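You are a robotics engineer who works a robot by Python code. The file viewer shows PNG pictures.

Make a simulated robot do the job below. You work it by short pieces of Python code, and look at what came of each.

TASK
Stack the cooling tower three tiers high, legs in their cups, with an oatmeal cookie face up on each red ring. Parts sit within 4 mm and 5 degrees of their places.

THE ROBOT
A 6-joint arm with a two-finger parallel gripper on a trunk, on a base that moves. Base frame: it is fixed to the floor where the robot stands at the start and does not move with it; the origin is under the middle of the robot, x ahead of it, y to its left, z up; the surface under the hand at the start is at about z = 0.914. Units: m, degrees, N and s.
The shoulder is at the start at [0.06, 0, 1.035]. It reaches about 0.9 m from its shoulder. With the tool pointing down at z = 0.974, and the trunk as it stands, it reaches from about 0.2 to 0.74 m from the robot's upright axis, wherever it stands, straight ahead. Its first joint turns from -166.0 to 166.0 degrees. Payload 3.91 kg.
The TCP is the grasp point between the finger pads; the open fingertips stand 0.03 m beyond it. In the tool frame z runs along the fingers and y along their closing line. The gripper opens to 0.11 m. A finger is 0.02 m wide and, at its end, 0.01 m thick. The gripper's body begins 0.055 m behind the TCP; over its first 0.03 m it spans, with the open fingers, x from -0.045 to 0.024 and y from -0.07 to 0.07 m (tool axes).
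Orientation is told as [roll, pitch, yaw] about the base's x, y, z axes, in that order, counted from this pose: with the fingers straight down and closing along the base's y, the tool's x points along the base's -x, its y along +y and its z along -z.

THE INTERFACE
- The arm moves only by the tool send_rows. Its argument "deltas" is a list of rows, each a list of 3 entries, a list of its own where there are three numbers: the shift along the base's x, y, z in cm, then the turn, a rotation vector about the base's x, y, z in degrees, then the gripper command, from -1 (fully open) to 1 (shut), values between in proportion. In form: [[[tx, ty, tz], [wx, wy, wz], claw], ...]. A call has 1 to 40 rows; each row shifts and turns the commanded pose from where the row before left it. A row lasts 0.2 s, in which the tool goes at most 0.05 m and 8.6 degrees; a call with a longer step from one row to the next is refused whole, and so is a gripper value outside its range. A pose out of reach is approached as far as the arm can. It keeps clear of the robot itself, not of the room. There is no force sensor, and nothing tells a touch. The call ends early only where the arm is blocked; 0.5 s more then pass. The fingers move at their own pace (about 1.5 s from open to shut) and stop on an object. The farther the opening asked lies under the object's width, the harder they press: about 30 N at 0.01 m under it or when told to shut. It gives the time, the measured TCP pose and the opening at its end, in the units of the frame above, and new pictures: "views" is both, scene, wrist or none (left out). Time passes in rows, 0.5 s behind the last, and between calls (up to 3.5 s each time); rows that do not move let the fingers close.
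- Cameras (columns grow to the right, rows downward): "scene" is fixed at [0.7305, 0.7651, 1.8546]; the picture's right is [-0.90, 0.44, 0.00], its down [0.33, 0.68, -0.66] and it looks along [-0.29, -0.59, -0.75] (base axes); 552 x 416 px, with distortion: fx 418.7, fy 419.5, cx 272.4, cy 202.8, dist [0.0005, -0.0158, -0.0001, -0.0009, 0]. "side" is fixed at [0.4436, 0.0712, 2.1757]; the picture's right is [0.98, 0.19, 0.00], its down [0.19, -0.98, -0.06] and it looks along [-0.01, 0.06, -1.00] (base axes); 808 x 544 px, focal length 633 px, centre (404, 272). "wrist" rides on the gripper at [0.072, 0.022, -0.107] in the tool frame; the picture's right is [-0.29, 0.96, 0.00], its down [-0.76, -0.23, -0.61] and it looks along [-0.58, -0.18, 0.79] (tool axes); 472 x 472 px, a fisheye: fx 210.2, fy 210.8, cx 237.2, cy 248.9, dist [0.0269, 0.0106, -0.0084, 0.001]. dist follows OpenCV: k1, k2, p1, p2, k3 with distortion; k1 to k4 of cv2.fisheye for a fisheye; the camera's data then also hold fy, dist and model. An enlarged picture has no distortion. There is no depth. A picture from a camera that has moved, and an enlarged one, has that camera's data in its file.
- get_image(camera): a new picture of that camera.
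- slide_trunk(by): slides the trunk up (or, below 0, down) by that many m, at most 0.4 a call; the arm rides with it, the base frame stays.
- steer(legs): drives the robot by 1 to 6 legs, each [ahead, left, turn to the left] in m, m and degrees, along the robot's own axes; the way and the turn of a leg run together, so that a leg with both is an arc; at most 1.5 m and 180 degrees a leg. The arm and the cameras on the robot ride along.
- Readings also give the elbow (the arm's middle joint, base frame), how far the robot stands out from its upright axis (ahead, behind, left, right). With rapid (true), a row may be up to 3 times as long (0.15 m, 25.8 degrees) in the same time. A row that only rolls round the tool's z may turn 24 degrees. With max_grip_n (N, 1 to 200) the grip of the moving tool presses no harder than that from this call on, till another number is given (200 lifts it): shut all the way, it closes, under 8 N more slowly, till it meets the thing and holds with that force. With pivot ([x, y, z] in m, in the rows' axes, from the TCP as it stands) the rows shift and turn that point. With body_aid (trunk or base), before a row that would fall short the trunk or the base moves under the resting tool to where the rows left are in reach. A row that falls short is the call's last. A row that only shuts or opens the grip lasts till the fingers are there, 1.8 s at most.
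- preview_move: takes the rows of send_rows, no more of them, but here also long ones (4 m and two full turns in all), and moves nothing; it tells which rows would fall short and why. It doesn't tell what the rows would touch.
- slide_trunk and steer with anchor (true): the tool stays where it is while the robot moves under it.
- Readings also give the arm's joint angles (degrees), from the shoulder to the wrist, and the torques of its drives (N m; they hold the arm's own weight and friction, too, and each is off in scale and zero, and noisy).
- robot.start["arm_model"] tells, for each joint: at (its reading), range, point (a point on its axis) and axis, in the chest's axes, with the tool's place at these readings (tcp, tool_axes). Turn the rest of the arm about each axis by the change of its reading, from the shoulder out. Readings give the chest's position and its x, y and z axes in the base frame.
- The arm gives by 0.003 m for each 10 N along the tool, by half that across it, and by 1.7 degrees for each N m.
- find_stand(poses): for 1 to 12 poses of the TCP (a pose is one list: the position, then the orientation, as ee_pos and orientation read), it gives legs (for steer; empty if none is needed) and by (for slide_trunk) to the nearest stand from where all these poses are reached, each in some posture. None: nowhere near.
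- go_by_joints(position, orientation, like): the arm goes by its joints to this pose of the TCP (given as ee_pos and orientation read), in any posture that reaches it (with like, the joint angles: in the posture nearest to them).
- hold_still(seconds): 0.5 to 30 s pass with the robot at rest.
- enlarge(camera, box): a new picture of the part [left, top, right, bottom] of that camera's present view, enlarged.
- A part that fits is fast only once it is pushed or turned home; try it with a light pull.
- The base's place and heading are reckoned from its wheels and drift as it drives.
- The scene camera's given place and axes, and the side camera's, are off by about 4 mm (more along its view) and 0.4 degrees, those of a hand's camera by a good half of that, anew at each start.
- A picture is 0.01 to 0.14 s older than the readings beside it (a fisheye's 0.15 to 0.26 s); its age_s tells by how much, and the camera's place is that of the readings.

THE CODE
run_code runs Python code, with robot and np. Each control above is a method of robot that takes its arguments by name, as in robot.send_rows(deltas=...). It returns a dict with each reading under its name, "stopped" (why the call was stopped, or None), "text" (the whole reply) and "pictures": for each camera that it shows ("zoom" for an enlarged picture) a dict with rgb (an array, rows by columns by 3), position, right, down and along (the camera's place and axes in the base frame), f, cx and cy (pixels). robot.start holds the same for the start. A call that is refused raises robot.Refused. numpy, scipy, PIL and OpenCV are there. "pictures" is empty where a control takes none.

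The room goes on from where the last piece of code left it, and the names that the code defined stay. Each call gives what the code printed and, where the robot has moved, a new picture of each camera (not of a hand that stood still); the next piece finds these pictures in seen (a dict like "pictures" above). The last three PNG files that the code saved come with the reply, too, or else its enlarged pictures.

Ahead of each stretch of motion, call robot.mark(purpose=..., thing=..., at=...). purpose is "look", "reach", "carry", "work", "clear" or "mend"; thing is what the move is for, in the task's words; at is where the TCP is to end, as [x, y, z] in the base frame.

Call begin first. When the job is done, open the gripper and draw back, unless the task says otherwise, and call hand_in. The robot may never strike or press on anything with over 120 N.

Request:
begin()

```text
The code runs in /workdir/runs/start0.
t: 0.0
ee_pos: [0.3907, 0.0769, 1.2184]
orientation: [-0.1, 0.0, 0.0]
finger_gap: 0.1103
joint angles: [-13.0, 5.1, 0.0, 76.0, 0.0, 99.0, 13.0]
joint torques: [-0.16, -7.59, 0.11, -7.64, 0.02, 0.0, -0.09]
elbow: [0.0643, 0.0001, 1.3978]
trunk travel left (down, up): [-0.475, 0.115]
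robot x, y, heading: [0.0027, -0.0028, -0.2]
stands out: [0.437, 0.296, 0.296, 0.296]
chest position: [0.0003, 0.0005, 1.0356]
chest axes: [[1.0, 0.0, -0.0002], [0.0, 1.0, -0.0006], [0.0002, 0.0006, 1.0]]
at 0 s; pictures: scene, wrist, side
```

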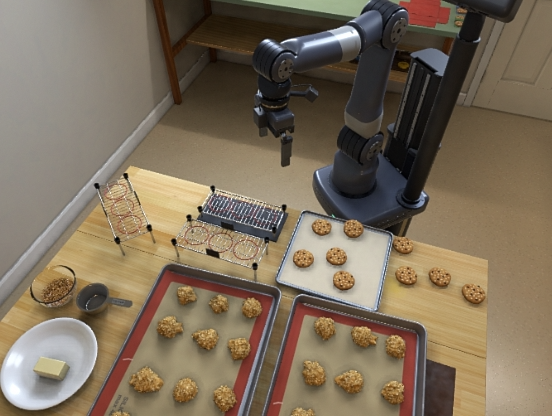

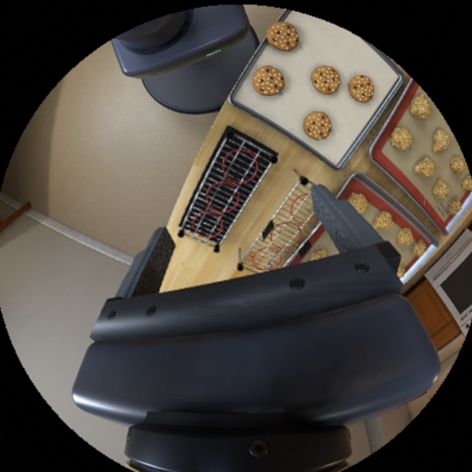

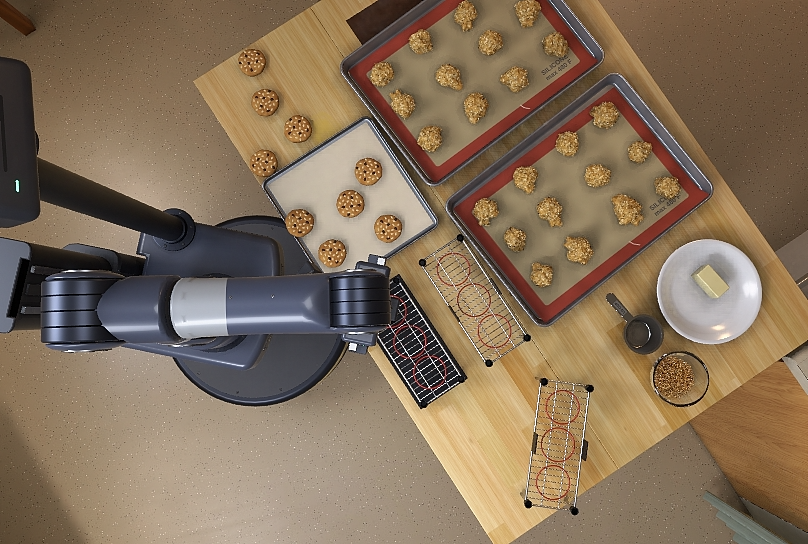

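```python
import json, os
print(robot.start.keys())
print(robot.start['arm_model'])
print(robot.start['text'])
for k,v in robot.start['pictures'].items():
    print(k,{a:(b if a!='rgb' else b.shape) for a,b in v.items()})
from PIL import Image
r=robot.enlarge(camera='side',box=[360,220,540,420]); print({a:(b if a!='rgb' else b.shape) for a,b in r['pictures']['zoom'].items()})
Z={}
Z['s1']=r['pictures']['zoom']
r=robot.enlarge(camera='side',box=[490,365,630,530]);Z['s2']=r['pictures']['zoom']
r=robot.enlarge(camera='scene',box=[160,175,300,290]);Z['c1']=r['pictures']['zoom']
```

```text
dict_keys(['stopped', 'text', 't', 'ee_pos', 'orientation', 'finger_gap', 'joint angles', 'joint torques', 'elbow', 'trunk travel left (down, up)', 'robot x, y, heading', 'stands out', 'chest position', 'chest axes', 'pictures', 'arm_model'])
{'at': [-12.97, 5.06, 0.0, 75.96, 0.0, 98.98, 12.98], 'range': [[-164.0, 164.0], [-84.0, 118.0], [0.0, 0.0], [2.0, 152.0], [-164.0, 164.0], [-115.0, 115.0], [-172.0, 172.0]], 'point': [[0.0598, -0.0005, -0.1655], [0.0598, -0.0006, 0.0002], [0.0691, 0.0015, 0.109], [0.0618, -0.0003, 0.3654], [0.1699, 0.0246, 0.3526], [0.3898, 0.0752, 0.3884], [0.3898, 0.0753, 0.3184]], 'axis': [[0.0002, 0.0006, -1.0], [-0.2245, 0.9745, 0.0005], [0.0, 0.0, 0.0], [-0.2245, 0.9745, 0.0005], [0.9625, 0.2216, 0.1565], [-0.2245, 0.9745, 0.0005], [0.0003, 0.0005, -1.0]], 'slides': [False, False, False, False, False, False, False], 'tcp': [0.3898, 0.0753, 0.1834], 'tool_axes': [[-1.0, 0.0001, -0.0003], [0.0001, 1.0, 0.0005], [0.0003, 0.0005, -1.0]]}
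t: 0.0
ee_pos: [0.3907, 0.0769, 1.2184]
orientation: [-0.1, 0.0, 0.0]
finger_gap: 0.1103
joint angles: [-13.0, 5.1, 0.0, 76.0, 0.0, 99.0, 13.0]
joint torques: [-0.16, -7.59, 0.11, -7.64, 0.02, 0.0, -0.09]
elbow: [0.0643, 0.0001, 1.3978]
trunk travel left (down, up): [-0.475, 0.115]
robot x, y, heading: [0.0027, -0.0028, -0.2]
stands out: [0.437, 0.296, 0.296, 0.296]
chest position: [0.0003, 0.0005, 1.0356]
chest axes: [[1.0, 0.0, -0.0002], [0.0, 1.0, -0.0006], [0.0002, 0.0006, 1.0]]
scene {'position': array([0.7305, 0.7651, 1.8546]), 'right': array([-0.8995,  0.4369,  0.    ]), 'down': array([ 0.3292,  0.6777, -0.6575]), 'along': array([-0.2873, -0.5914, -0.7535]), 'f': 418.7, 'cx': 272.4, 'cy': 202.8, 'fy': 419.5, 'dist': array([ 0.0005, -0.0158, -0.0001, -0.0009,  0.    ]), 'model': 'radial', 'age_s': 0.016, 'rgb': (416, 552, 3)}
wrist {'position': array([0.3193, 0.0995, 1.3242]), 'right': array([ 2.895e-01,  9.571e-01, -3.000e-04]), 'down': array([ 0.7603, -0.2297,  0.6077]), 'along': array([ 0.5816, -0.1761, -0.7942]), 'f': 210.2, 'cx': 237.2, 'cy': 248.9, 'fy': 210.8, 'dist': array([ 0.0269,  0.0106, -0.0084,  0.001 ]), 'model': 'fisheye', 'age_s': 0.201, 'rgb': (472, 472, 3)}
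side {'position': array([0.4436, 0.0712, 2.1757]), 'right': array([0.9819, 0.1895, 0.    ]), 'down': array([ 0.1891, -0.9798, -0.0647]), 'along': array([-0.0123,  0.0635, -0.9979]), 'f': 632.8, 'cx': 404.0, 'cy': 272.0, 'age_s': 0.027, 'rgb': (544, 808, 3)}
{'position': array([0.4436, 0.0712, 2.1757]), 'right': array([0.9819, 0.1895, 0.    ]), 'down': array([ 0.1891, -0.9798, -0.0647]), 'along': array([-0.0123,  0.0635, -0.9979]), 'f': 1721.3, 'cx': 278.9, 'cy': 141.4, 'age_s': 0.027, 'rgb': (544, 808, 3)}
at 0 s; pictures: 002_zoom.png, 003_zoom.png, 004_zoom.png
```

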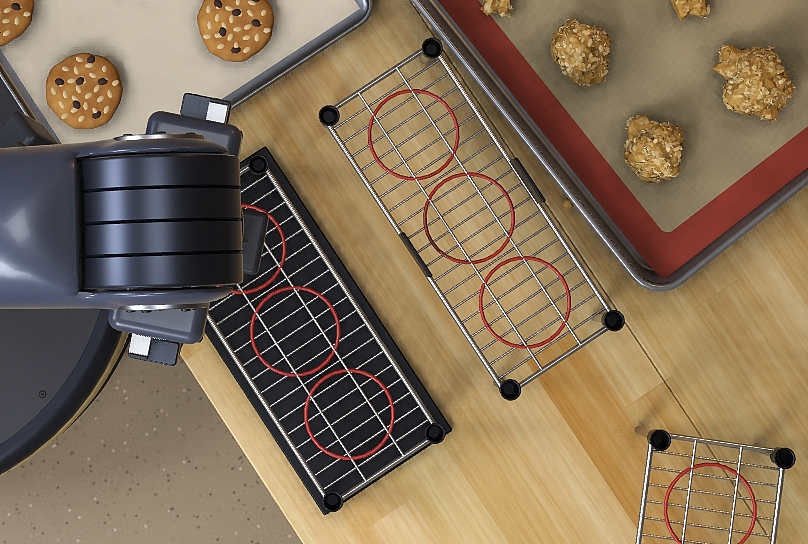

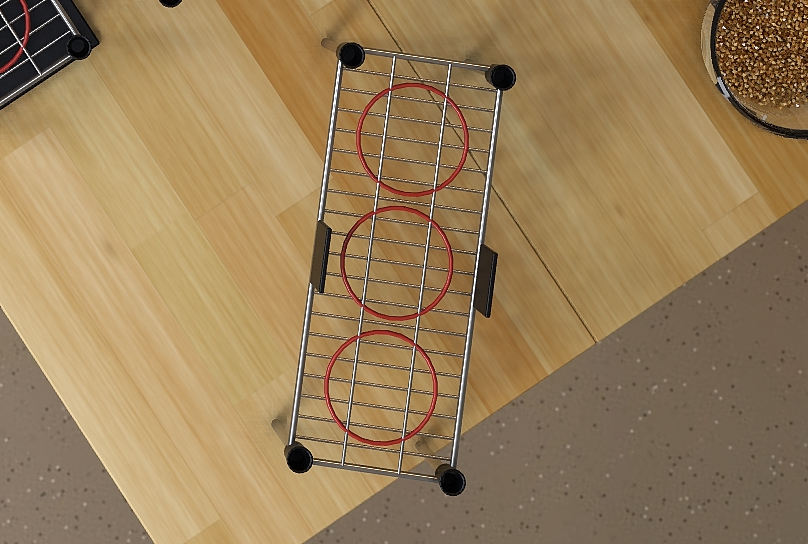

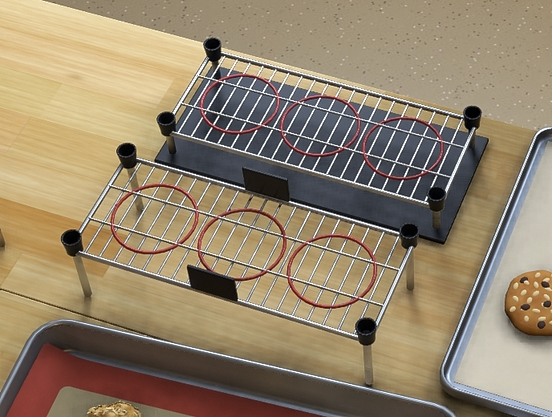

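```python
r=robot.enlarge(camera='side',box=[190,35,450,280]);Z['s3']=r['pictures']['zoom']
r=robot.enlarge(camera='scene',box=[270,200,500,325]);Z['c2']=r['pictures']['zoom']
r=robot.enlarge(camera='scene',box=[75,165,195,265]);Z['c3']=r['pictures']['zoom']
```

```text
at 0 s; pictures: 005_zoom.png, 006_zoom.png, 007_zoom.png
```

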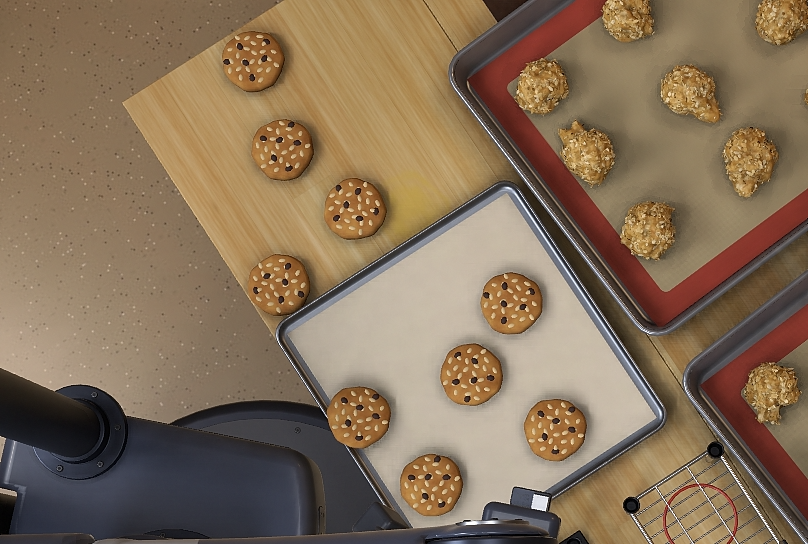

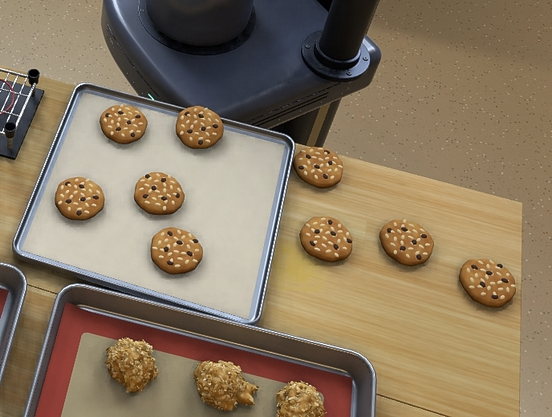

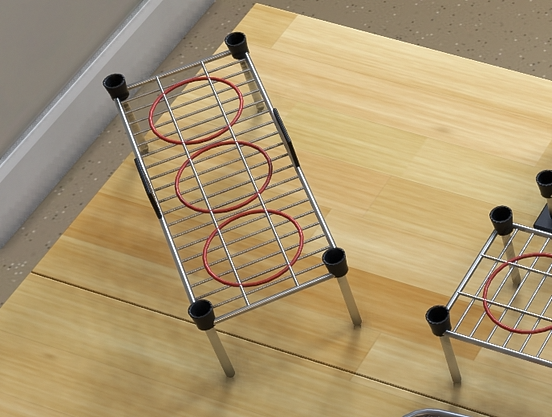

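```python
import cv2
from scipy.spatial.transform import Rotation as Rot
from scipy.optimize import least_squares
def Rm(c): return np.array([c['right'],c['down'],c['along']],float)
def ray(c,uv):
    uv=np.atleast_2d(np.array(uv,float)); fy=c.get('fy',c['f'])
    K=np.array([[c['f'],0,c['cx']],[0,fy,c['cy']],[0,0,1]])
    m=c.get('model')
    if m=='fisheye':
        x=(uv[:,0]-c['cx'])/c['f']; y=(uv[:,1]-c['cy'])/fy
        td=np.hypot(x,y); t=td.copy(); k=c['dist']
        for _ in range(20):
            f=t*(1+k[0]*t**2+k[1]*t**4+k[2]*t**6+k[3]*t**8)-td
            df=1+3*k[0]*t**2+5*k[1]*t**4+7*k[2]*t**6+9*k[3]*t**8
            t=t-f/df
        s=np.sin(t)/np.maximum(td,1e-12)
        d=np.c_[x*s,y*s,np.cos(t)]
    elif m=='radial':
        p=cv2.undistortPoints(uv.reshape(-1,1,2),K,np.array(c['dist'],float)).reshape(-1,2)
        d=np.c_[p,np.ones(len(p))]
    else:
        d=np.c_[(uv[:,0]-c['cx'])/c['f'],(uv[:,1]-c['cy'])/fy,np.ones(len(uv))]
    d=d@Rm(c); return d/np.linalg.norm(d,axis=1,keepdims=True)
def proj(c,P):
    P=np.atleast_2d(np.array(P,float)); q=(P-np.array(c['position']))@Rm(c).T
    fy=c.get('fy',c['f']); m=c.get('model')
    if m=='fisheye':
        r=np.hypot(q[:,0],q[:,1]); t=np.arctan2(r,q[:,2]); k=c['dist']
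        td=t*(1+k[0]*t**2+k[1]*t**4+k[2]*t**6+k[3]*t**8)
        x=q[:,0]/np.maximum(r,1e-12)*td; y=q[:,1]/np.maximum(r,1e-12)*td
    else:
        x=q[:,0]/q[:,2]; y=q[:,1]/q[:,2]
        if m=='radial':
            k1,k2,p1,p2,k3=c['dist']; r2=x*x+y*y; g=1+k1*r2+k2*r2**2+k3*r2**3
            x,y=x*g+2*p1*x*y+p2*(r2+2*x*x), y*g+p1*(r2+2*y*y)+2*p2*x*y
    return np.c_[c['cx']+c['f']*x,c['cy']+fy*y]
def onz(c,uv,z):
    d=ray(c,uv); p=np.array(c['position']); t=(z-p[2])/d[:,2]; return p+d*t[:,None]
def tri(obs):
    A=np.zeros((3,3));b=np.zeros(3);L=[]
    for c,uv in obs:
        d=ray(c,uv)[0];p=np.array(c['position']);M=np.eye(3)-np.outer(d,d);A+=M;b+=M@p;L.append((M,p))
    X=np.linalg.solve(A,b); return X,[float(np.linalg.norm(M@(X-p))) for M,p in L]
np.set_printoptions(precision=4,suppress=True,linewidth=150)
def zoom(cam,box):
    return robot.enlarge(camera=cam,box=[int(b) for b in box])['pictures']['zoom']
# rough
T1s=[(432,48),(328,116),(511,390),(613,320)]
T1c=[(365,327),(409,232),(126,151),(71,238)]
for a,b in zip(T1s,T1c): print('T1',tri([(Z['s1'],a),(Z['c1'],b)]))
Bs=[(258,163),(333,502),(435,434)]
Bc=[(436,194),(212,44),(166,117)]
for a,b in zip(Bs,Bc): print('B',tri([(Z['s1'],a),(Z['c1'],b)]))
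T2s=[(351,55),(502,77),(452,482),(299,459)]
T2c=[(335,257),(202,309),(115,81),(236,40)]
for a,b in zip(T2s,T2c): print('T2',tri([(Z['s2'],a),(Z['c3'],b)]))
Cs=[(253,61),(283,149),(355,208),(279,284),(511,302),(471,374),(555,429),(358,417),(431,484)]
Cc=[(487,281),(407,241),(326,238),(319,167),(177,249),(159,192),(79,198),(200,127),(123,123)]
for a,b in zip(Cs,Cc): print('C',tri([(Z['s3'],a),(Z['c2'],b)]))
Z['c4']=zoom('scene',[296,205,388,274])
Z['s4']=zoom('side',[235,135,370,226])
Z['s5']=zoom('side',[260,195,395,286])
```

```text
T1 (array([0.5221, 0.2337, 0.9666]), [0.00028843521980627266, 0.000288435219806151])
T1 (array([0.4593, 0.1725, 0.9638]), [5.020559387049987e-05, 5.020559387055802e-05])
T1 (array([0.6201, 0.0084, 0.9615]), [0.0012842183450508392, 0.0012842183450508897])
T1 (array([0.6815, 0.0698, 0.963 ]), [0.001039599454462766, 0.0010395994544628118])
B (array([0.417 , 0.1316, 0.937 ]), [0.0005486609244444962, 0.0005486609244445699])
B (array([ 0.5146, -0.0957,  0.931 ]), [0.0005998297882683555, 0.000599829788268204])
B (array([ 0.5767, -0.0341,  0.9341]), [0.0010002419314844367, 0.0010002419314843309])
T2 (array([ 0.7278, -0.0058,  0.9608]), [0.001854565946554312, 0.0018545659465542676])
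T2 (array([ 0.8146, -0.0015,  0.9614]), [0.0024895146996698697, 0.0024895146996697904])
T2 (array([ 0.8271, -0.233 ,  0.9567]), [0.0025566027954919933, 0.0025566027954921078])
T2 (array([ 0.74  , -0.2374,  0.9555]), [0.001869900174408078, 0.0018699001744080944])
C (array([0.0405, 0.5158, 0.905 ]), [0.001463020401165737, 0.0014630204011657306])
C (array([0.0842, 0.4401, 0.9046]), [0.0009786813531269835, 0.000978681353127033])
C (array([0.1607, 0.3984, 0.9042]), [0.00138879613300124, 0.0013887961330012256])
C (array([0.1057, 0.3164, 0.9   ]), [0.001667424860373173, 0.0016674248603732729])
C (array([0.3177, 0.3398, 0.9073]), [7.034227094253468e-06, 7.034227094256061e-06])
C (array([0.2951, 0.2676, 0.9059]), [0.0005994825430646681, 0.0005994825430646385])
C (array([0.3796, 0.2332, 0.9026]), [0.00030481735814474724, 0.0003048173581445179])
C (array([0.2018, 0.2094, 0.9055]), [0.000684924859127249, 0.0006849248591272057])
C (array([0.2792, 0.162 , 0.9019]), [0.001290013830345483, 0.0012900138303454875])
at 0 s; pictures: 008_zoom.png, 009_zoom.png, 010_zoom.png
```

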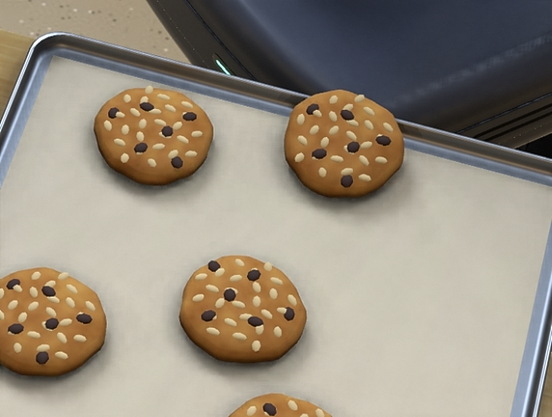

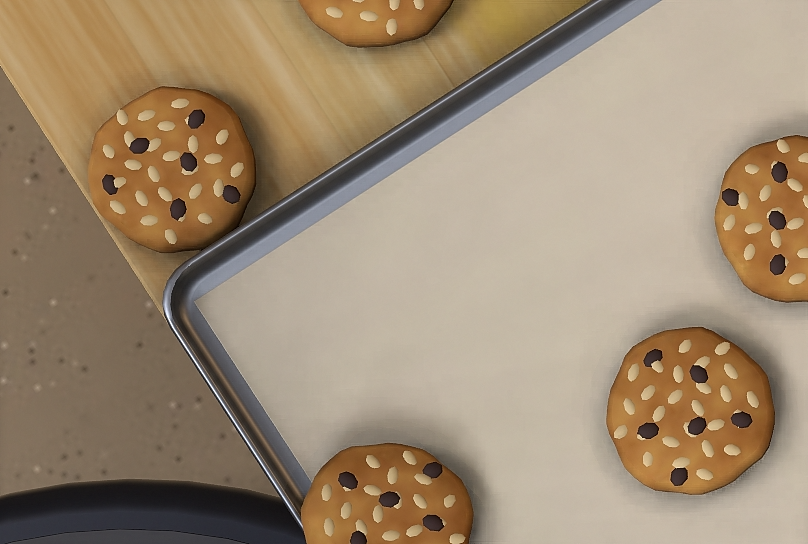

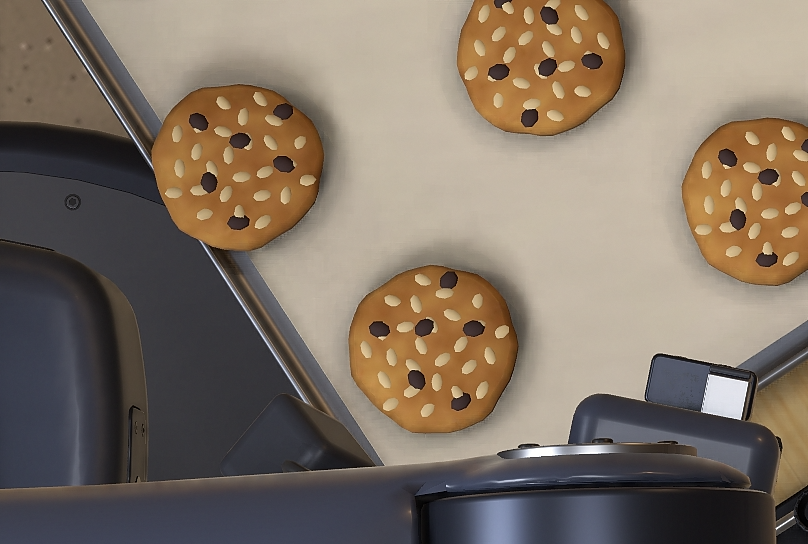

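```python
poses=[[0.777,-0.119,0.98,0,0,-87],[0.777,-0.119,1.10,0,0,-87],[0.571,0.121,0.98,0,0,-46],[0.466,0.018,1.15,0,0,-46],[0.04,0.516,0.93,0,0,30],[0.106,0.316,0.93,0,0,-46],[0.2,0.209,0.93,0,0,44],[0.279,0.162,0.93,0,0,0],[0.42,0.07,0.95,0,0,-46],[0.42,0.07,1.12,0,0,-46]]
r=robot.find_stand(poses=poses); print(r['text'])
r=robot.find_stand(poses=poses[2:]); print(r['text'])
Z['w1']=zoom('wrist',[165,115,335,285]); print({a:(b if a!='rgb' else b.shape) for a,b in Z['w1'].items()})
Z['w2']=zoom('wrist',[235,5,395,165]); print({a:(b if a!='rgb' else b.shape) for a,b in Z['w2'].items()})
Z['c5']=zoom('scene',[225,60,365,175])
```

```text
legs: [[0.225, -0.075, 0.0], [0.0, 0.0, 15.0]]
by: -0.1
legs: []
by: 0.0
{'position': array([0.3193, 0.0995, 1.3242]), 'right': array([ 0.2895,  0.9571, -0.0003]), 'down': array([ 0.7603, -0.2297,  0.6077]), 'along': array([ 0.5816, -0.1761, -0.7942]), 'f': 478.5, 'cx': 195.9, 'cy': 379.9, 'age_s': 0.201, 'rgb': (472, 472, 3)}
{'position': array([0.3193, 0.0995, 1.3242]), 'right': array([ 0.2895,  0.9571, -0.0003]), 'down': array([ 0.7603, -0.2297,  0.6077]), 'along': array([ 0.5816, -0.1761, -0.7942]), 'f': 218.2, 'cx': 3.8, 'cy': 467.8, 'age_s': 0.201, 'rgb': (472, 472, 3)}
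at 0 s; pictures: scene, wrist, side, 013_zoom.png, 014_zoom.png, 015_zoom.png
```

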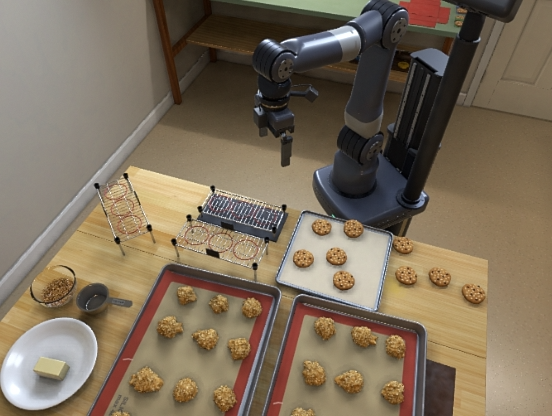

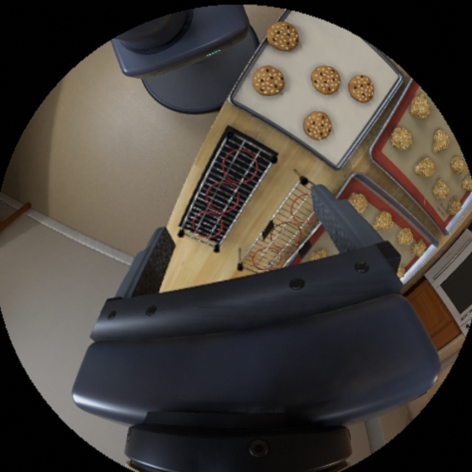

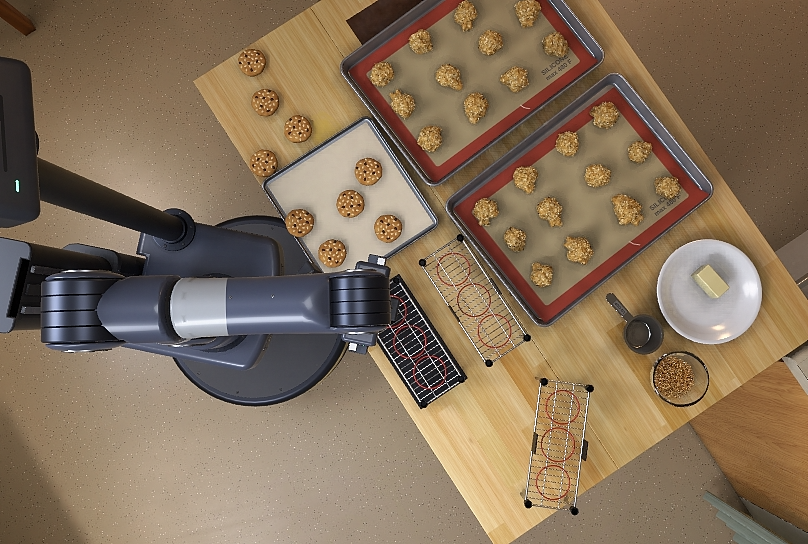

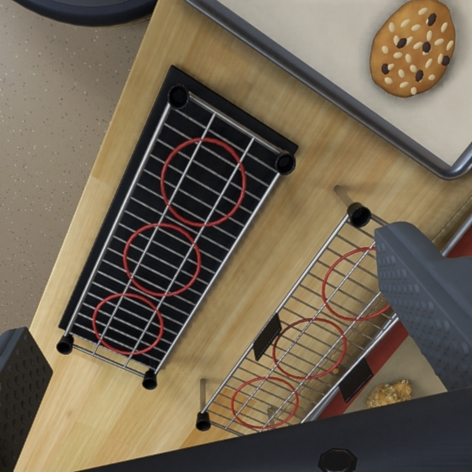

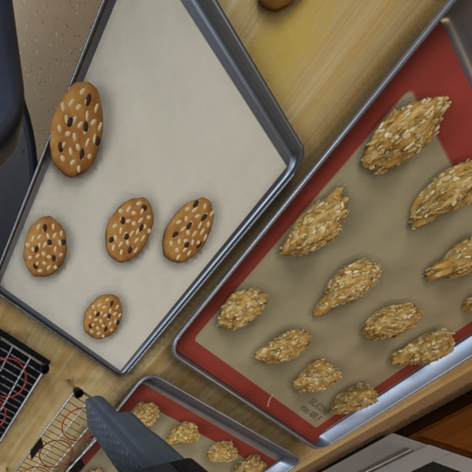

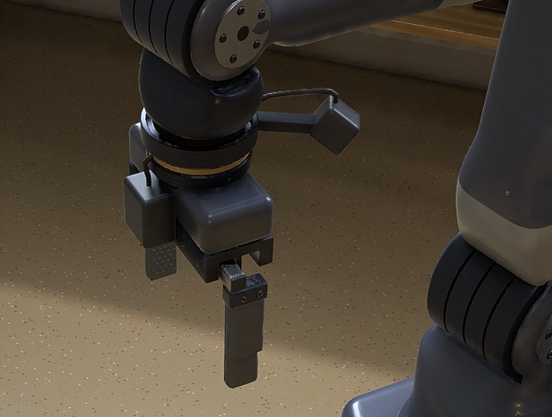

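```python
p0=np.array(robot.start['ee_pos'])
for tgt in [(0.72,-0.06,0.98),(0.74,-0.06,0.98),(0.70,-0.06,1.12),(0.72,-0.06,1.12),(0.68,-0.06,1.15),(0.70,-0.06,1.06),(0.72,-0.06,1.06)]:
    d=(np.array(tgt)-p0)*100
    r=robot.preview_move(deltas=[[list(d),[0,0,-87],-1]])
    print(tgt,r['text'][:300].replace('\n',' | '))
Z['cB']=zoom('scene',[196,178,290,249])
Z['cT1']=zoom('scene',[168,206,274,286])
Z['cT2']=zoom('scene',[70,168,190,258])
```

```text
(0.72, -0.06, 0.98) every row is in reach
(0.74, -0.06, 0.98) every row is in reach
(0.7, -0.06, 1.12) would fall short: row 1 (row 1: joint 3, 5 at its end (1 is at the shoulder); short by 0.005 m and 1.0 degrees; the last pose is in reach with the trunk moved by 0.05 m; with body_aid the robot looks for a place from which the rows are in reach)
(0.72, -0.06, 1.12) would fall short: row 1 (row 1: joint 3, 5 at its end (1 is at the shoulder); short by 0.031 m and 7.0 degrees; the last pose is in reach with the trunk moved by 0.1 m; with body_aid the robot looks for a place from which the rows are in reach)
(0.68, -0.06, 1.15) every row is in reach
(0.7, -0.06, 1.06) every row is in reach
(0.72, -0.06, 1.06) every row is in reach
at 0 s; pictures: scene, wrist, side, 024_zoom.png, 025_zoom.png, 026_zoom.png
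```

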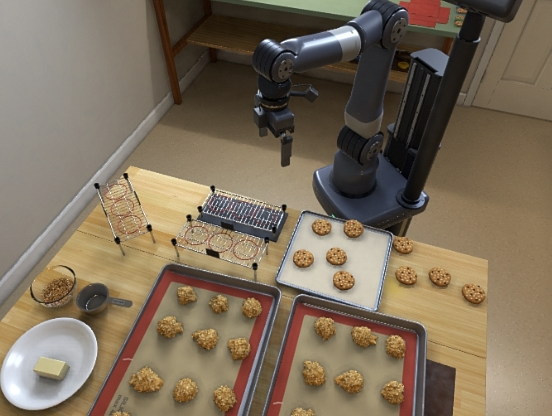

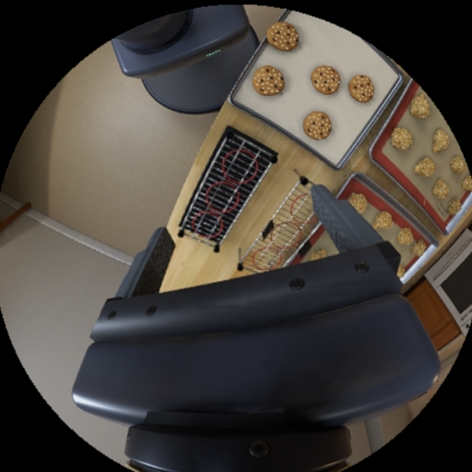

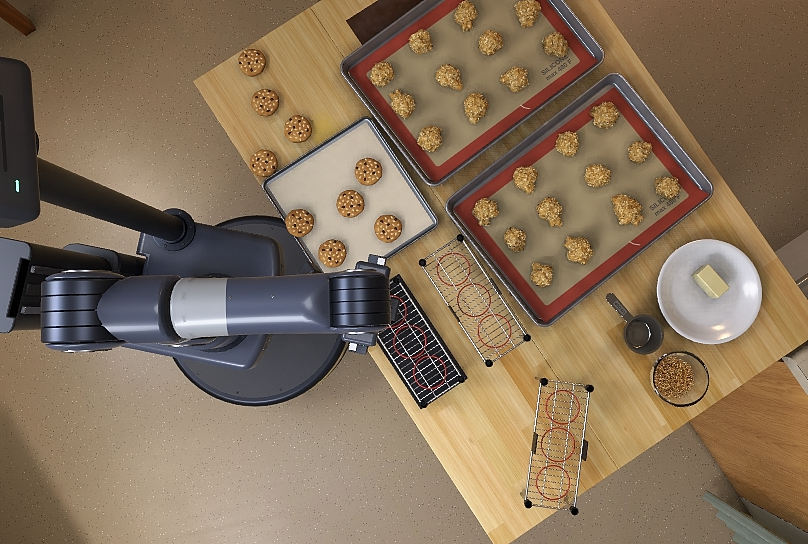

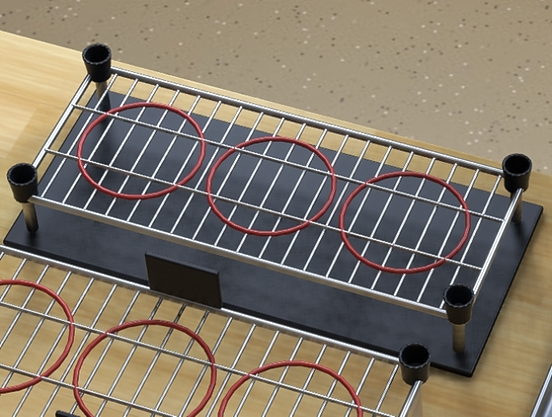

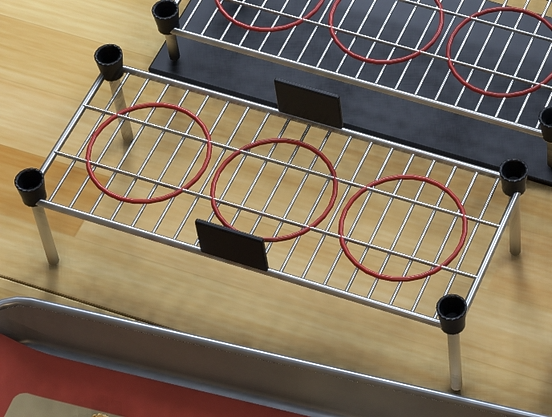

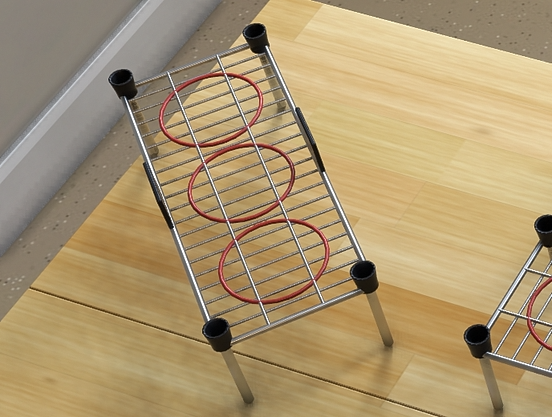

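```python
from scipy.ndimage import map_coordinates, gaussian_filter, label, center_of_mass
import copy
def snap(cam,box,tag=None):
    c=zoom(cam,box); c['cam']=cam; c['tag']=tag; return c
for k in Z: Z[k]['cam']={'s':'side','c':'scene','w':'wrist'}[k[0]]
Z['sB']=snap('side',[330,265,520,415]); Z['sT1']=snap('side',[375,228,575,372])
Z['wB']=snap('wrist',[168,120,290,258])
CAL={'side':np.zeros(6),'scene':np.zeros(6),'wrist':np.zeros(6)}
def cor(c,cal=None,extra=None):
    cal=cal or CAL; v=cal[c['cam']]; R=Rm(c)
    u,_,vt=np.linalg.svd(R); R=u@vt
    d=dict(c); p=np.array(c['position'])+v[:3]@R   # shift in the camera's axes
    R2=Rot.from_rotvec(v[3:]).as_matrix().T@R
    d['position']=p; d['right'],d['down'],d['along']=R2; return d
def samp(img,uv): return map_coordinates(img,[uv[...,1]-0.5,uv[...,0]-0.5],order=1,mode='constant',cval=np.nan)
def tierR(t):
    return Rot.from_euler('xyz',[t[4] if len(t)>4 else 0,t[5] if len(t)>4 else 0,t[3]]).as_matrix()
def ringpts(t,i,th,Rr,s):
    L=np.stack([(i-1)*s+Rr*np.cos(th),Rr*np.sin(th),0*th*Rr],-1)
    return L@tierR(t).T+np.array(t[:3])
def redness(c):
    a=c['rgb'].astype(float); return (a[...,0]-2*a[...,1]+a[...,2])/(a.sum(-1)/3+40)
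def find_ring(c,t,i,Rr,s,win=0.005,n=72,thr=0.3):
    cc=cor(c); red=redness(c); out=[]
    for th in np.linspace(0,2*np.pi,n,endpoint=False):
        rr=np.linspace(Rr-win,Rr+win,61)
        uv=proj(cc,ringpts(t,i,np.full(61,th),rr,s))
        v=samp(red,uv)
        if np.isnan(v).any() or v.max()<thr: continue
        k=int(v.argmax()); lo=k; hi=k; h=max(v.max()*0.5,0.15)
        while lo>0 and v[lo]>h: lo-=1
        while hi<60 and v[hi]>h: hi+=1
        if lo==0 or hi==60: continue
        w=np.clip(v[lo:hi+1]-h,0,None); w=np.minimum(w,0.5*w.max()); p=(uv[lo:hi+1]*w[:,None]).sum(0)/w.sum()
        tt=proj(cc,ringpts(t,i,np.array([th-0.01,th+0.01]),Rr,s)); tg=tt[1]-tt[0]; nr=np.array([tg[1],-tg[0]])/np.linalg.norm(tg)
        out.append([th,*p,*nr])
    return np.array(out).reshape(-1,5)
def draw(c,pts,name,col=(0,255,0),scale=1,r=1):
    im=cv2.resize(np.ascontiguousarray(c['rgb']),None,fx=scale,fy=scale,interpolation=cv2.INTER_CUBIC)
    for p in np.atleast_2d(pts):
        if np.isfinite(p).all() and abs(p).max()<5000: cv2.circle(im,(int(round((p[0]*scale-0.5)*16)),int(round((p[1]*scale-0.5)*16))),r*16,col,-1,cv2.LINE_AA,4)
    if name: Image.fromarray(im).save(name)
    return im
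TI={'B':[0.466,0.018,0.919,np.radians(-46)],'T1':[0.571,0.121,0.948,np.radians(-45.6)],'T2':[0.777,-0.119,0.944,np.radians(-87)]}
RR,SP=0.0315,0.070
th=np.linspace(0,2*np.pi,36,endpoint=False)
for k,n in [('sB','a.png'),('cB','b.png'),('wB','c.png')]:
    draw(Z[k],np.vstack([proj(cor(Z[k]),ringpts(TI[t],i,th,RR,SP)) for t in TI for i in range(3)]),n)
```

```text
at 0 s; pictures: a.png, b.png, c.png
```

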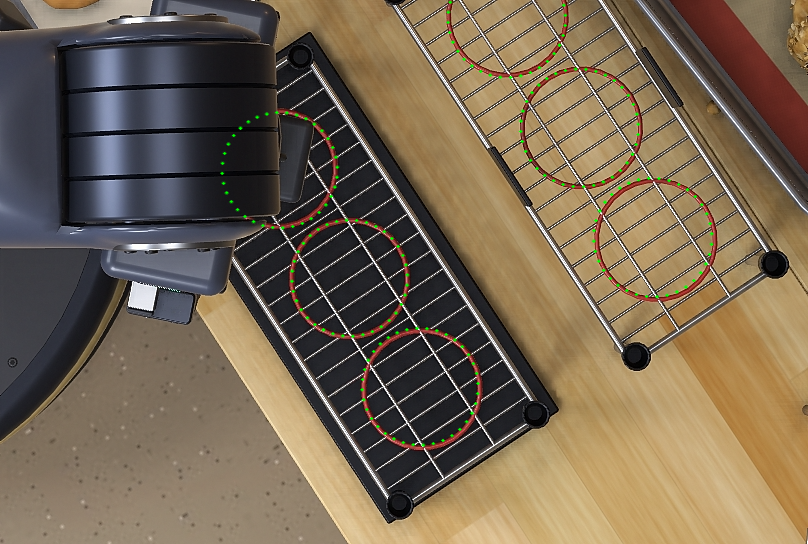

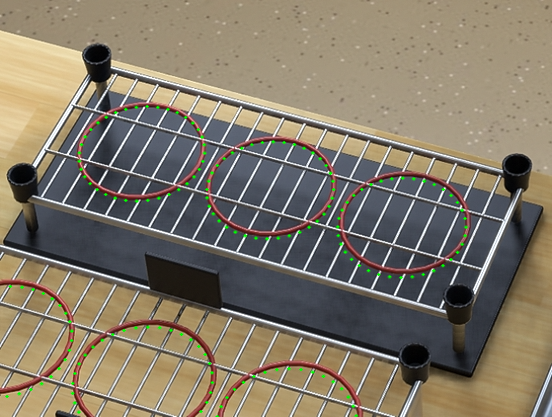

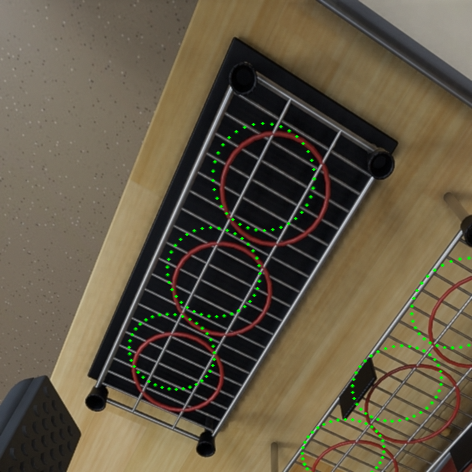

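```python
C0=np.array([[0.0405,0.5158,0.905],[0.0842,0.4401,0.905],[0.1607,0.3984,0.904],[0.1057,0.3164,0.902],[0.3177,0.3398,0.906],[0.2951,0.2676,0.906],[0.3796,0.2332,0.904],[0.2018,0.2094,0.906],[0.2792,0.162,0.903]])
FULL={k:dict(robot.start['pictures'][k],cam=k) for k in ['side','scene','wrist']}
def boxat(cam,P,half=None,full=None):
    c=cor(full or FULL[cam]); uv=proj(c,P).mean(0); H,W=c['rgb'].shape[:2]
    hw,hh=(W/12+1,H/12+1) if half is None else (half,half*H/W)
    x0=int(np.clip(uv[0]-hw,0,W-2*hw)); y0=int(np.clip(uv[1]-hh,0,H-2*hh))
    return [x0,y0,x0+int(2*hw),y0+int(2*hh)]
def raisins(c,P,rad=0.03):
    cc=cor(c); th=np.linspace(0,2*np.pi,40)
    poly=proj(cc,np.array(P)+np.c_[rad*np.cos(th),rad*np.sin(th),0*th])
    m=np.zeros(c['rgb'].shape[:2],np.uint8); cv2.fillPoly(m,[np.round(poly-0.5).astype(np.int32)],1)
    if m.sum()<30: return np.zeros((0,2))
    a=c['rgb'].astype(float); q=a[...,0]-a[...,2]
    ref=np.median(q[m>0]); refR=np.median(a[...,0][m>0])
    dk=(q<0.45*ref)&(a[...,0]<0.68*refR)
    lab,n=label(dk); out=[]; A=m.sum()*(0.03/rad)**2
    for j in range(1,n+1):
        mm=lab==j; s=mm.sum()
        if s<A*0.003 or s>A*0.025: continue
        if (mm&(m>0)).sum()<0.7*s: continue
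        yy,xx=np.nonzero(mm); ev=np.linalg.eigvalsh(np.cov(xx,yy))
        if ev[1]>9*ev[0]: continue
        out.append([xx.mean()+0.5,yy.mean()+0.5])
    return np.array(out).reshape(-1,2)
CK={}
tiles=[]
for cam in ['side','scene']:
    row=[]
    for i,P in enumerate(C0):
        c=snap(cam,boxat(cam,P)); CK[cam,i]=c; u=raisins(c,P); c['rs']=u
        im=draw(c,u,None,r=2); ctr=proj(c,P)[0].astype(int); h=100 if cam=='side' else 80
        im=cv2.copyMakeBorder(im,200,200,200,200,0)[ctr[1]+200-h:ctr[1]+200+h,ctr[0]+200-h:ctr[0]+200+h]
        row.append(cv2.resize(im,(200,200))); print(cam,i,len(u),end='; ')
    row.append(np.zeros_like(row[0])); tiles+= [np.hstack(row[:5]),np.hstack(row[5:])]
Image.fromarray(np.vstack(tiles)).save('a.png')
Z['wC1']=snap('wrist',[245,55,345,155]);Z['wC2']=snap('wrist',[295,55,385,145])
Image.fromarray(np.hstack([Z['wC1']['rgb'],Z['wC2']['rgb']])).save('b.png')
```

```text
side 0 6; side 1 6; side 2 6; side 3 6; side 4 6; side 5 6; side 6 6; side 7 5; side 8 6; scene 0 6; scene 1 6; scene 2 6; scene 3 6; scene 4 6; scene 5 6; scene 6 6; scene 7 6; scene 8 6;
at 0 s; pictures: a.png, b.png
```

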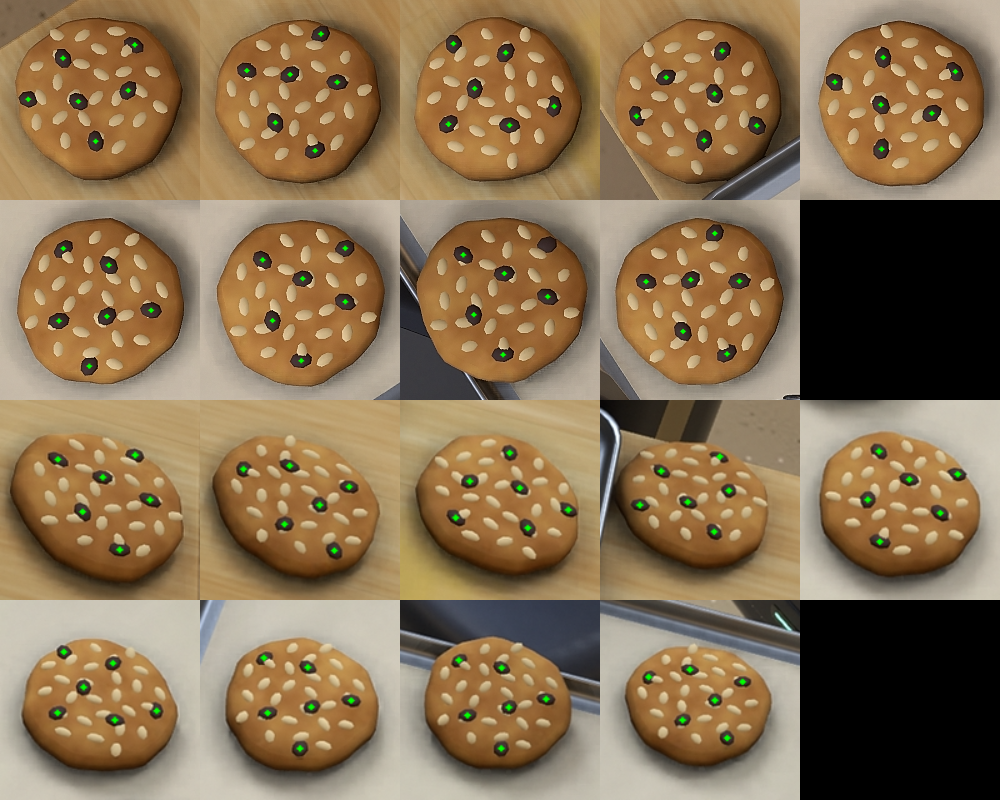

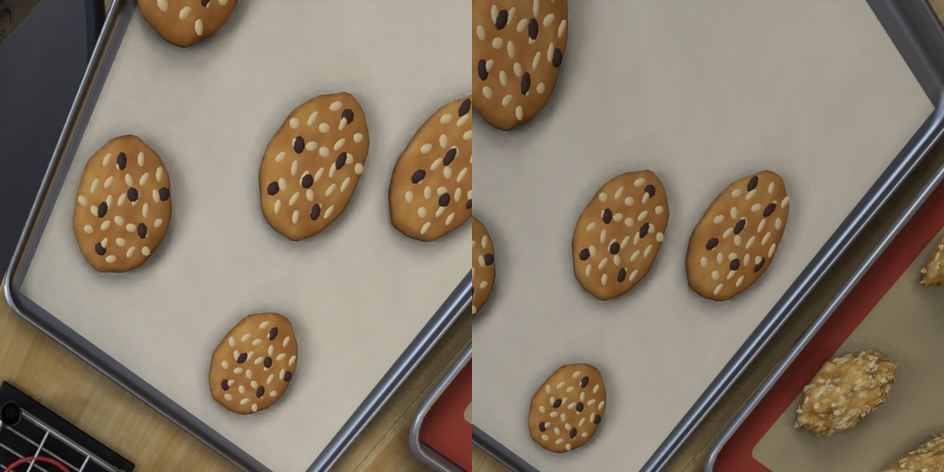

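```python
def outline(c,P,rad=0.028):
    cc=cor(c); a=c['rgb'].astype(float); out=[]
    return out
# template from cookie 6
X=onz(cor(CK['side',6]),CK['side',6]['rs'],0.905); TPL=X-C0[6]; TPL[:,2]=0
def match(c,P,tpl=None,yaw0=None):
    tpl=TPL if tpl is None else tpl
    X=onz(cor(c),c['rs'],P[2])[:,:2]; best=None
    for yaw in (np.radians(np.arange(0,360,3)) if yaw0 is None else yaw0+np.radians(np.arange(-12,13,3))):
        T=tpl[:,:2]@np.array([[np.cos(yaw),np.sin(yaw)],[-np.sin(yaw),np.cos(yaw)]])
        for a in range(len(X)):
            for b in range(6):
                o=X[a]-T[b]; D=np.linalg.norm(X[:,None]-(T+o)[None],axis=2); e=np.minimum(D.min(1),0.004).sum()
                if best is None or e<best[0]: best=(e,yaw,o,D.argmin(1),D.min(1))
    return best
CP=np.zeros((9,6)); OBR=[]  # raisin obs: (cam dict, cookie, idx array, uv)
for i in range(9):
    for cam in ['side','scene']:
        c=CK[cam,i]; e,yaw,o,idx,d=match(c,C0[i]); ok=d<0.003
        if cam=='side': CP[i,:4]=[o[0],o[1],C0[i,2],yaw]
        OBR.append((c,i,idx[ok],c['rs'][ok])); print(i,cam,round(e*1000,1),round(np.degrees(yaw)),ok.sum(),end=' | ')
print()
Z['wC3']=snap('wrist',[255,10,320,75])
for k,ids in [('wC1',[5,6,8]),('wC2',[4,6]),('wC3',[7])]:
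    for i in ids:
        c=dict(Z[k]); c['rs']=raisins(c,C0[i]+[0.006,0.003,0],0.036)
        if len(c['rs'])<3: print(k,i,'few');continue
        e,yaw,o,idx,d=match(c,C0[i],yaw0=CP[i,3]); ok=d<0.003
        OBR.append((c,i,idx[ok],c['rs'][ok])); print(k,i,round(e*1000,1),round(np.degrees(yaw)),ok.sum(),o-CP[i,:2])
```

```text
0 side 2.4 138 6 | 0 scene 2.6 138 6 | 1 side 2.3 18 6 | 1 scene 2.9 21 6 | 2 side 1.7 78 6 | 2 scene 2.6 78 6 | 3 side 2.4 288 6 | 3 scene 2.8 288 6 | 4 side 1.6 117 6 | 4 scene 1.8 117 6 | 5 side 1.9 213 6 | 5 scene 3.3 213 6 | 6 side 0.1 0 6 | 6 scene 2.1 0 6 | 7 side 1.4 0 5 | 7 scene 7.7 0 6 | 8 side 0.7 27 6 | 8 scene 2.5 27 6 | 
wC1 5 4.7 213 6 [0.0028 0.0125]
wC1 6 3.9 0 5 [0.0065 0.0117]
wC1 8 5.0 27 6 [0.0024 0.0087]
wC2 4 3.7 117 5 [0.0029 0.0163]
wC2 6 6.5 0 6 [0.007  0.0124]
wC3 7 9.8 0 6 [-0.0012  0.0107]
at 0 s; pictures: 051_zoom.png
```

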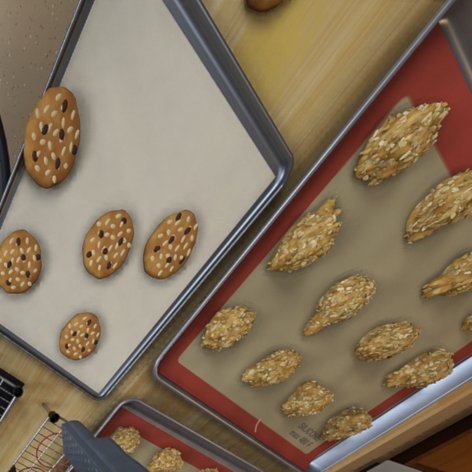

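```python
def ckpts(cp,tpl):
    R=Rot.from_rotvec([cp[4],cp[5],0]).as_matrix()@Rot.from_euler('z',cp[3]).as_matrix()
    return tpl@R.T+cp[:3]
OBG=[] # ring obs: (cam, tier, ring, array)
def add_rings(c,name,win=0.005,rings=(0,1,2),store=True):
    n=0
    for i in rings:
        o=find_ring(c,TI[name],i,RR,SP,win)
        if len(o)>12:
            n+=len(o)
            if store: OBG.append((c,name,i,o))
    return n
SIG={'side':0.25e-3/1.25,'scene':0.3e-3/1.2,'wrist':0.0008}  # angular sigma
PRI={'side':[.004,.004,.008,.007,.007,.007],'scene':[.004,.004,.008,.007,.007,.007],'wrist':[.0025,.0025,.004,.004,.004,.004]}
def solve(verbose=True):
    global TPL,RR,SP,COV
    x0=np.r_[CAL['side'],CAL['scene'],CAL['wrist'],CP.ravel(),TPL.ravel(),TI['B'][:4],TI['T1'][:4],TI['T2'][:4],RR,SP]
    T0=TPL.copy()
    def un(x):
        return {'side':x[:6],'scene':x[6:12],'wrist':x[12:18]},x[18:72].reshape(9,6),x[72:90].reshape(6,3),{'B':x[90:94],'T1':x[94:98],'T2':x[98:102]},x[102],x[103]
    def res(x,parts=False):
        cal,cp,tpl,ti,rr,sp=un(x); r=[]; cache={}
        def cc(c):
            if id(c) not in cache: cache[id(c)]=cor(c,cal)
            return cache[id(c)]
        for c,i,idx,uv in OBR:
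            P=ckpts(cp[i],tpl)[idx]; k=cc(c); d=P-k['position']; d/=np.linalg.norm(d,axis=1,keepdims=True)
            r.append((d-ray(k,uv)).ravel()/SIG[c['cam']])
        for c,nm,i,o in OBG:
            k=cc(c); e=((proj(k,ringpts(ti[nm],i,o[:,0],rr,sp))-o[:,1:3])*o[:,3:5]).sum(1)/c['f']
            r.append(e/SIG[c['cam']]*0.5)
        if parts: return r
        for k in cal: r.append(cal[k]/PRI[k])
        fl=[0,1,2,3,4,5,6,8]
        r.append(cp[fl,4:].ravel()/0.003); r.append((cp[[1,2,3],2]-cp[0,2])/0.0003); r.append((cp[[5,6,8],2]-cp[4,2])/0.0003)
        r.append([(cp[4,2]-cp[0,2]-0.002)/0.002,(ti['T1'][2]-ti['T2'][2])/0.0003])
        r.append((tpl-T0).mean(0)/1e-5); r.append([(np.cross(T0,tpl)[:,2].sum())/1e-6]); r.append((tpl-T0).ravel()/0.003)
        return np.concatenate(r)
    s=least_squares(res,x0,loss='soft_l1',x_scale=0.001,max_nfev=25)
    cal,cp,tpl,ti,rr,sp=un(s.x); CAL.update({k:v.copy() for k,v in cal.items()}); CP[:]=cp; TPL=tpl.copy(); TI.update({k:v.copy() for k,v in ti.items()}); RR,SP=rr,sp
    COV=np.linalg.pinv(s.jac.T@s.jac); sd=np.sqrt(np.diag(COV))
    if verbose:
        print('cost',s.cost,len(s.fun))
        for k in CAL: print(k,CAL[k][:3]*1000,np.degrees(CAL[k][3:]))
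        print(np.c_[CP[:,:3],np.degrees(CP[:,3:])]); print('sd cookie6',sd[54:57]*1000,'B',sd[90:93]*1000)
        for k in TI: print(k,TI[k][:3],np.degrees(TI[k][3]))
        print('RR,SP',RR,SP)
    return res(s.x,True)
for k,nm in [('sB','B'),('cB','B'),('sT1','T1'),('cT1','T1'),('s2','T2'),('cT2','T2')]: print(k,add_rings(Z[k],nm))
import time; t=time.time(); _=solve(); print(time.time()-t)
for k,n in [('wB','c.png')]:
    draw(Z[k],np.vstack([proj(cor(Z[k]),ringpts(TI[t],i,th,RR,SP)) for t in TI for i in range(3)]),n)
```

```text
sB 184
cB 198
sT1 216
cT1 197
s2 140
cT2 211
cost 67.99422291525028 1633
side [-0.197  -1.6233  3.6733] [ 0.1701  0.0696 -0.1452]
scene [ 1.6369 -0.7401 -8.5172] [ 0.4086 -0.0073  0.2662]
wrist [-0.4186 -2.8103  2.8755] [ 0.112  -0.0954  0.0221]
[[  0.0431   0.5173   0.9221 138.908   -0.0006  -0.0026]
 [  0.087    0.4408   0.922   19.5949  -0.0009   0.0024]
 [  0.1627   0.3994   0.9221  79.1562  -0.0026  -0.0137]
 [  0.1093   0.3174   0.9221 286.8653   0.0056   0.0057]
 [  0.3198   0.3414   0.926  116.2867   0.0004  -0.012 ]
 [  0.2967   0.2702   0.926  214.0008  -0.0034  -0.0071]
 [  0.3809   0.2357   0.9261   0.1721   0.0154  -0.0137]
 [  0.2072   0.2134   0.9304   1.1735  -6.1392   6.5465]
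 [  0.2821   0.1656   0.9261  27.5522   0.0096  -0.0022]]
sd cookie6 [2.9226 2.453  5.5144] B [3.068  2.577  5.4175]
B [0.4659 0.0246 0.9438] -45.65004205764074
T1 [0.5695 0.126  0.972 ] -45.62283631010016
T2 [ 0.773  -0.109   0.9721] -87.21892620083908
RR,SP 0.030717468962660963 0.06985068035496375
29.884190559387207
at 0 s; pictures: c.png
```

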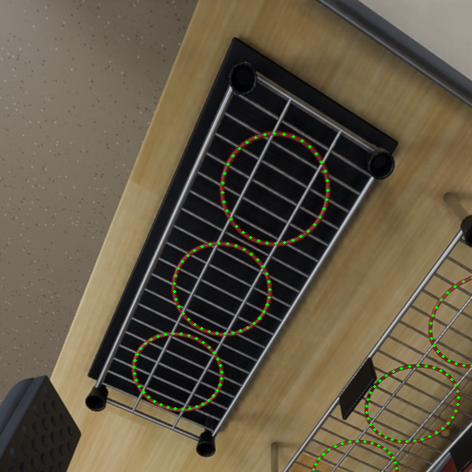

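```python
def loc(nm,X): return (np.array(X)-TI[nm][:3])@tierR(TI[nm])
def glob(nm,L): return np.array(L)@tierR(TI[nm]).T+TI[nm][:3]
def crop(c,ctr,h,sc,name=None,pts=None,col=(0,255,0)):
    x0,y0=int(ctr[0]-h),int(ctr[1]-h)
    im=cv2.copyMakeBorder(np.ascontiguousarray(c['rgb']),300,300,300,300,0)[y0+300:y0+300+2*h,x0+300:x0+300+2*h]
    im=(255*(im/255.)**0.6).astype(np.uint8)
    d=draw({'rgb':im},np.zeros((0,2)) if pts is None else np.array(pts)-[x0,y0],name,col,sc)
    return d
for a,b in zip(T1s,T1c): X,e=tri([(cor(Z['s1']),a),(cor(Z['c1']),b)]); print('T1',loc('T1',X),e[0])
for a,b in zip(Bs,Bc): X,e=tri([(cor(Z['s1']),a),(cor(Z['c1']),b)]); print('B',loc('B',X),e[0])
for a,b in zip(T2s,T2c): X,e=tri([(cor(Z['s2']),a),(cor(Z['c3']),b)]); print('T2',loc('T2',X),e[0])
def circ(x,y,z,r,n=16):
    t=np.linspace(0,2*np.pi,n,endpoint=False); return np.c_[x+r*np.cos(t),y+r*np.sin(t),np.full(n,z)]
def show_cups(c,nm,cx,cy,zt,ro,zleg,h=60,sc=3):
    out=[]
    for sx,sy in [(1,1),(1,-1),(-1,1),(-1,-1)]:
        P=np.vstack([circ(sx*cx,sy*cy,zt,ro),circ(sx*cx,sy*cy,zleg,0.003,8)]); uv=proj(cor(c),glob(nm,P))
        out.append(crop(c,uv[[0,8,16,20]].mean(0),h,sc,None,uv))
    return np.hstack(out)
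Image.fromarray(np.vstack([show_cups(Z['cT1'],'T1',0.113,0.043,0.014,0.008,-0.058),show_cups(Z['cB'],'B',0.113,0.043,0.014,0.008,-0.026),show_cups(Z['s2'],'T2',0.113,0.043,0.014,0.008,-0.058,40,4.5)])).save('a.png')
Z['sR']=snap('side',[120,170,390,420])
Image.fromarray(Z['sR']['rgb']).save('b.png')
Z['cR']=snap('scene',[295,130,445,250])
Image.fromarray(Z['cR']['rgb']).save('c.png')
```

```text
T1 [-0.1125  0.043   0.0115] 0.00042720366631497777
T1 [-0.1128 -0.0434  0.0099] 0.0003548147963770512
T1 [ 0.1131 -0.0427  0.0113] 9.095258353280967e-05
T1 [0.1124 0.0428 0.0116] 0.0005062047127660006
B [-0.1133  0.0435  0.0127] 0.0006121318727300338
B [ 0.1131 -0.0429  0.0121] 4.9666294604875375e-05
B [0.1128 0.0427 0.0137] 5.916540615662857e-05
T2 [-0.1129 -0.0435  0.0111] 5.484279153836347e-05
T2 [-0.113   0.042   0.0117] 0.00023600735516679524
T2 [0.1125 0.0422 0.012 ] 0.00018600095840145541
T2 [ 0.1126 -0.0433  0.0109] 2.4033249137401686e-05
at 0 s; pictures: a.png, b.png, c.png
```

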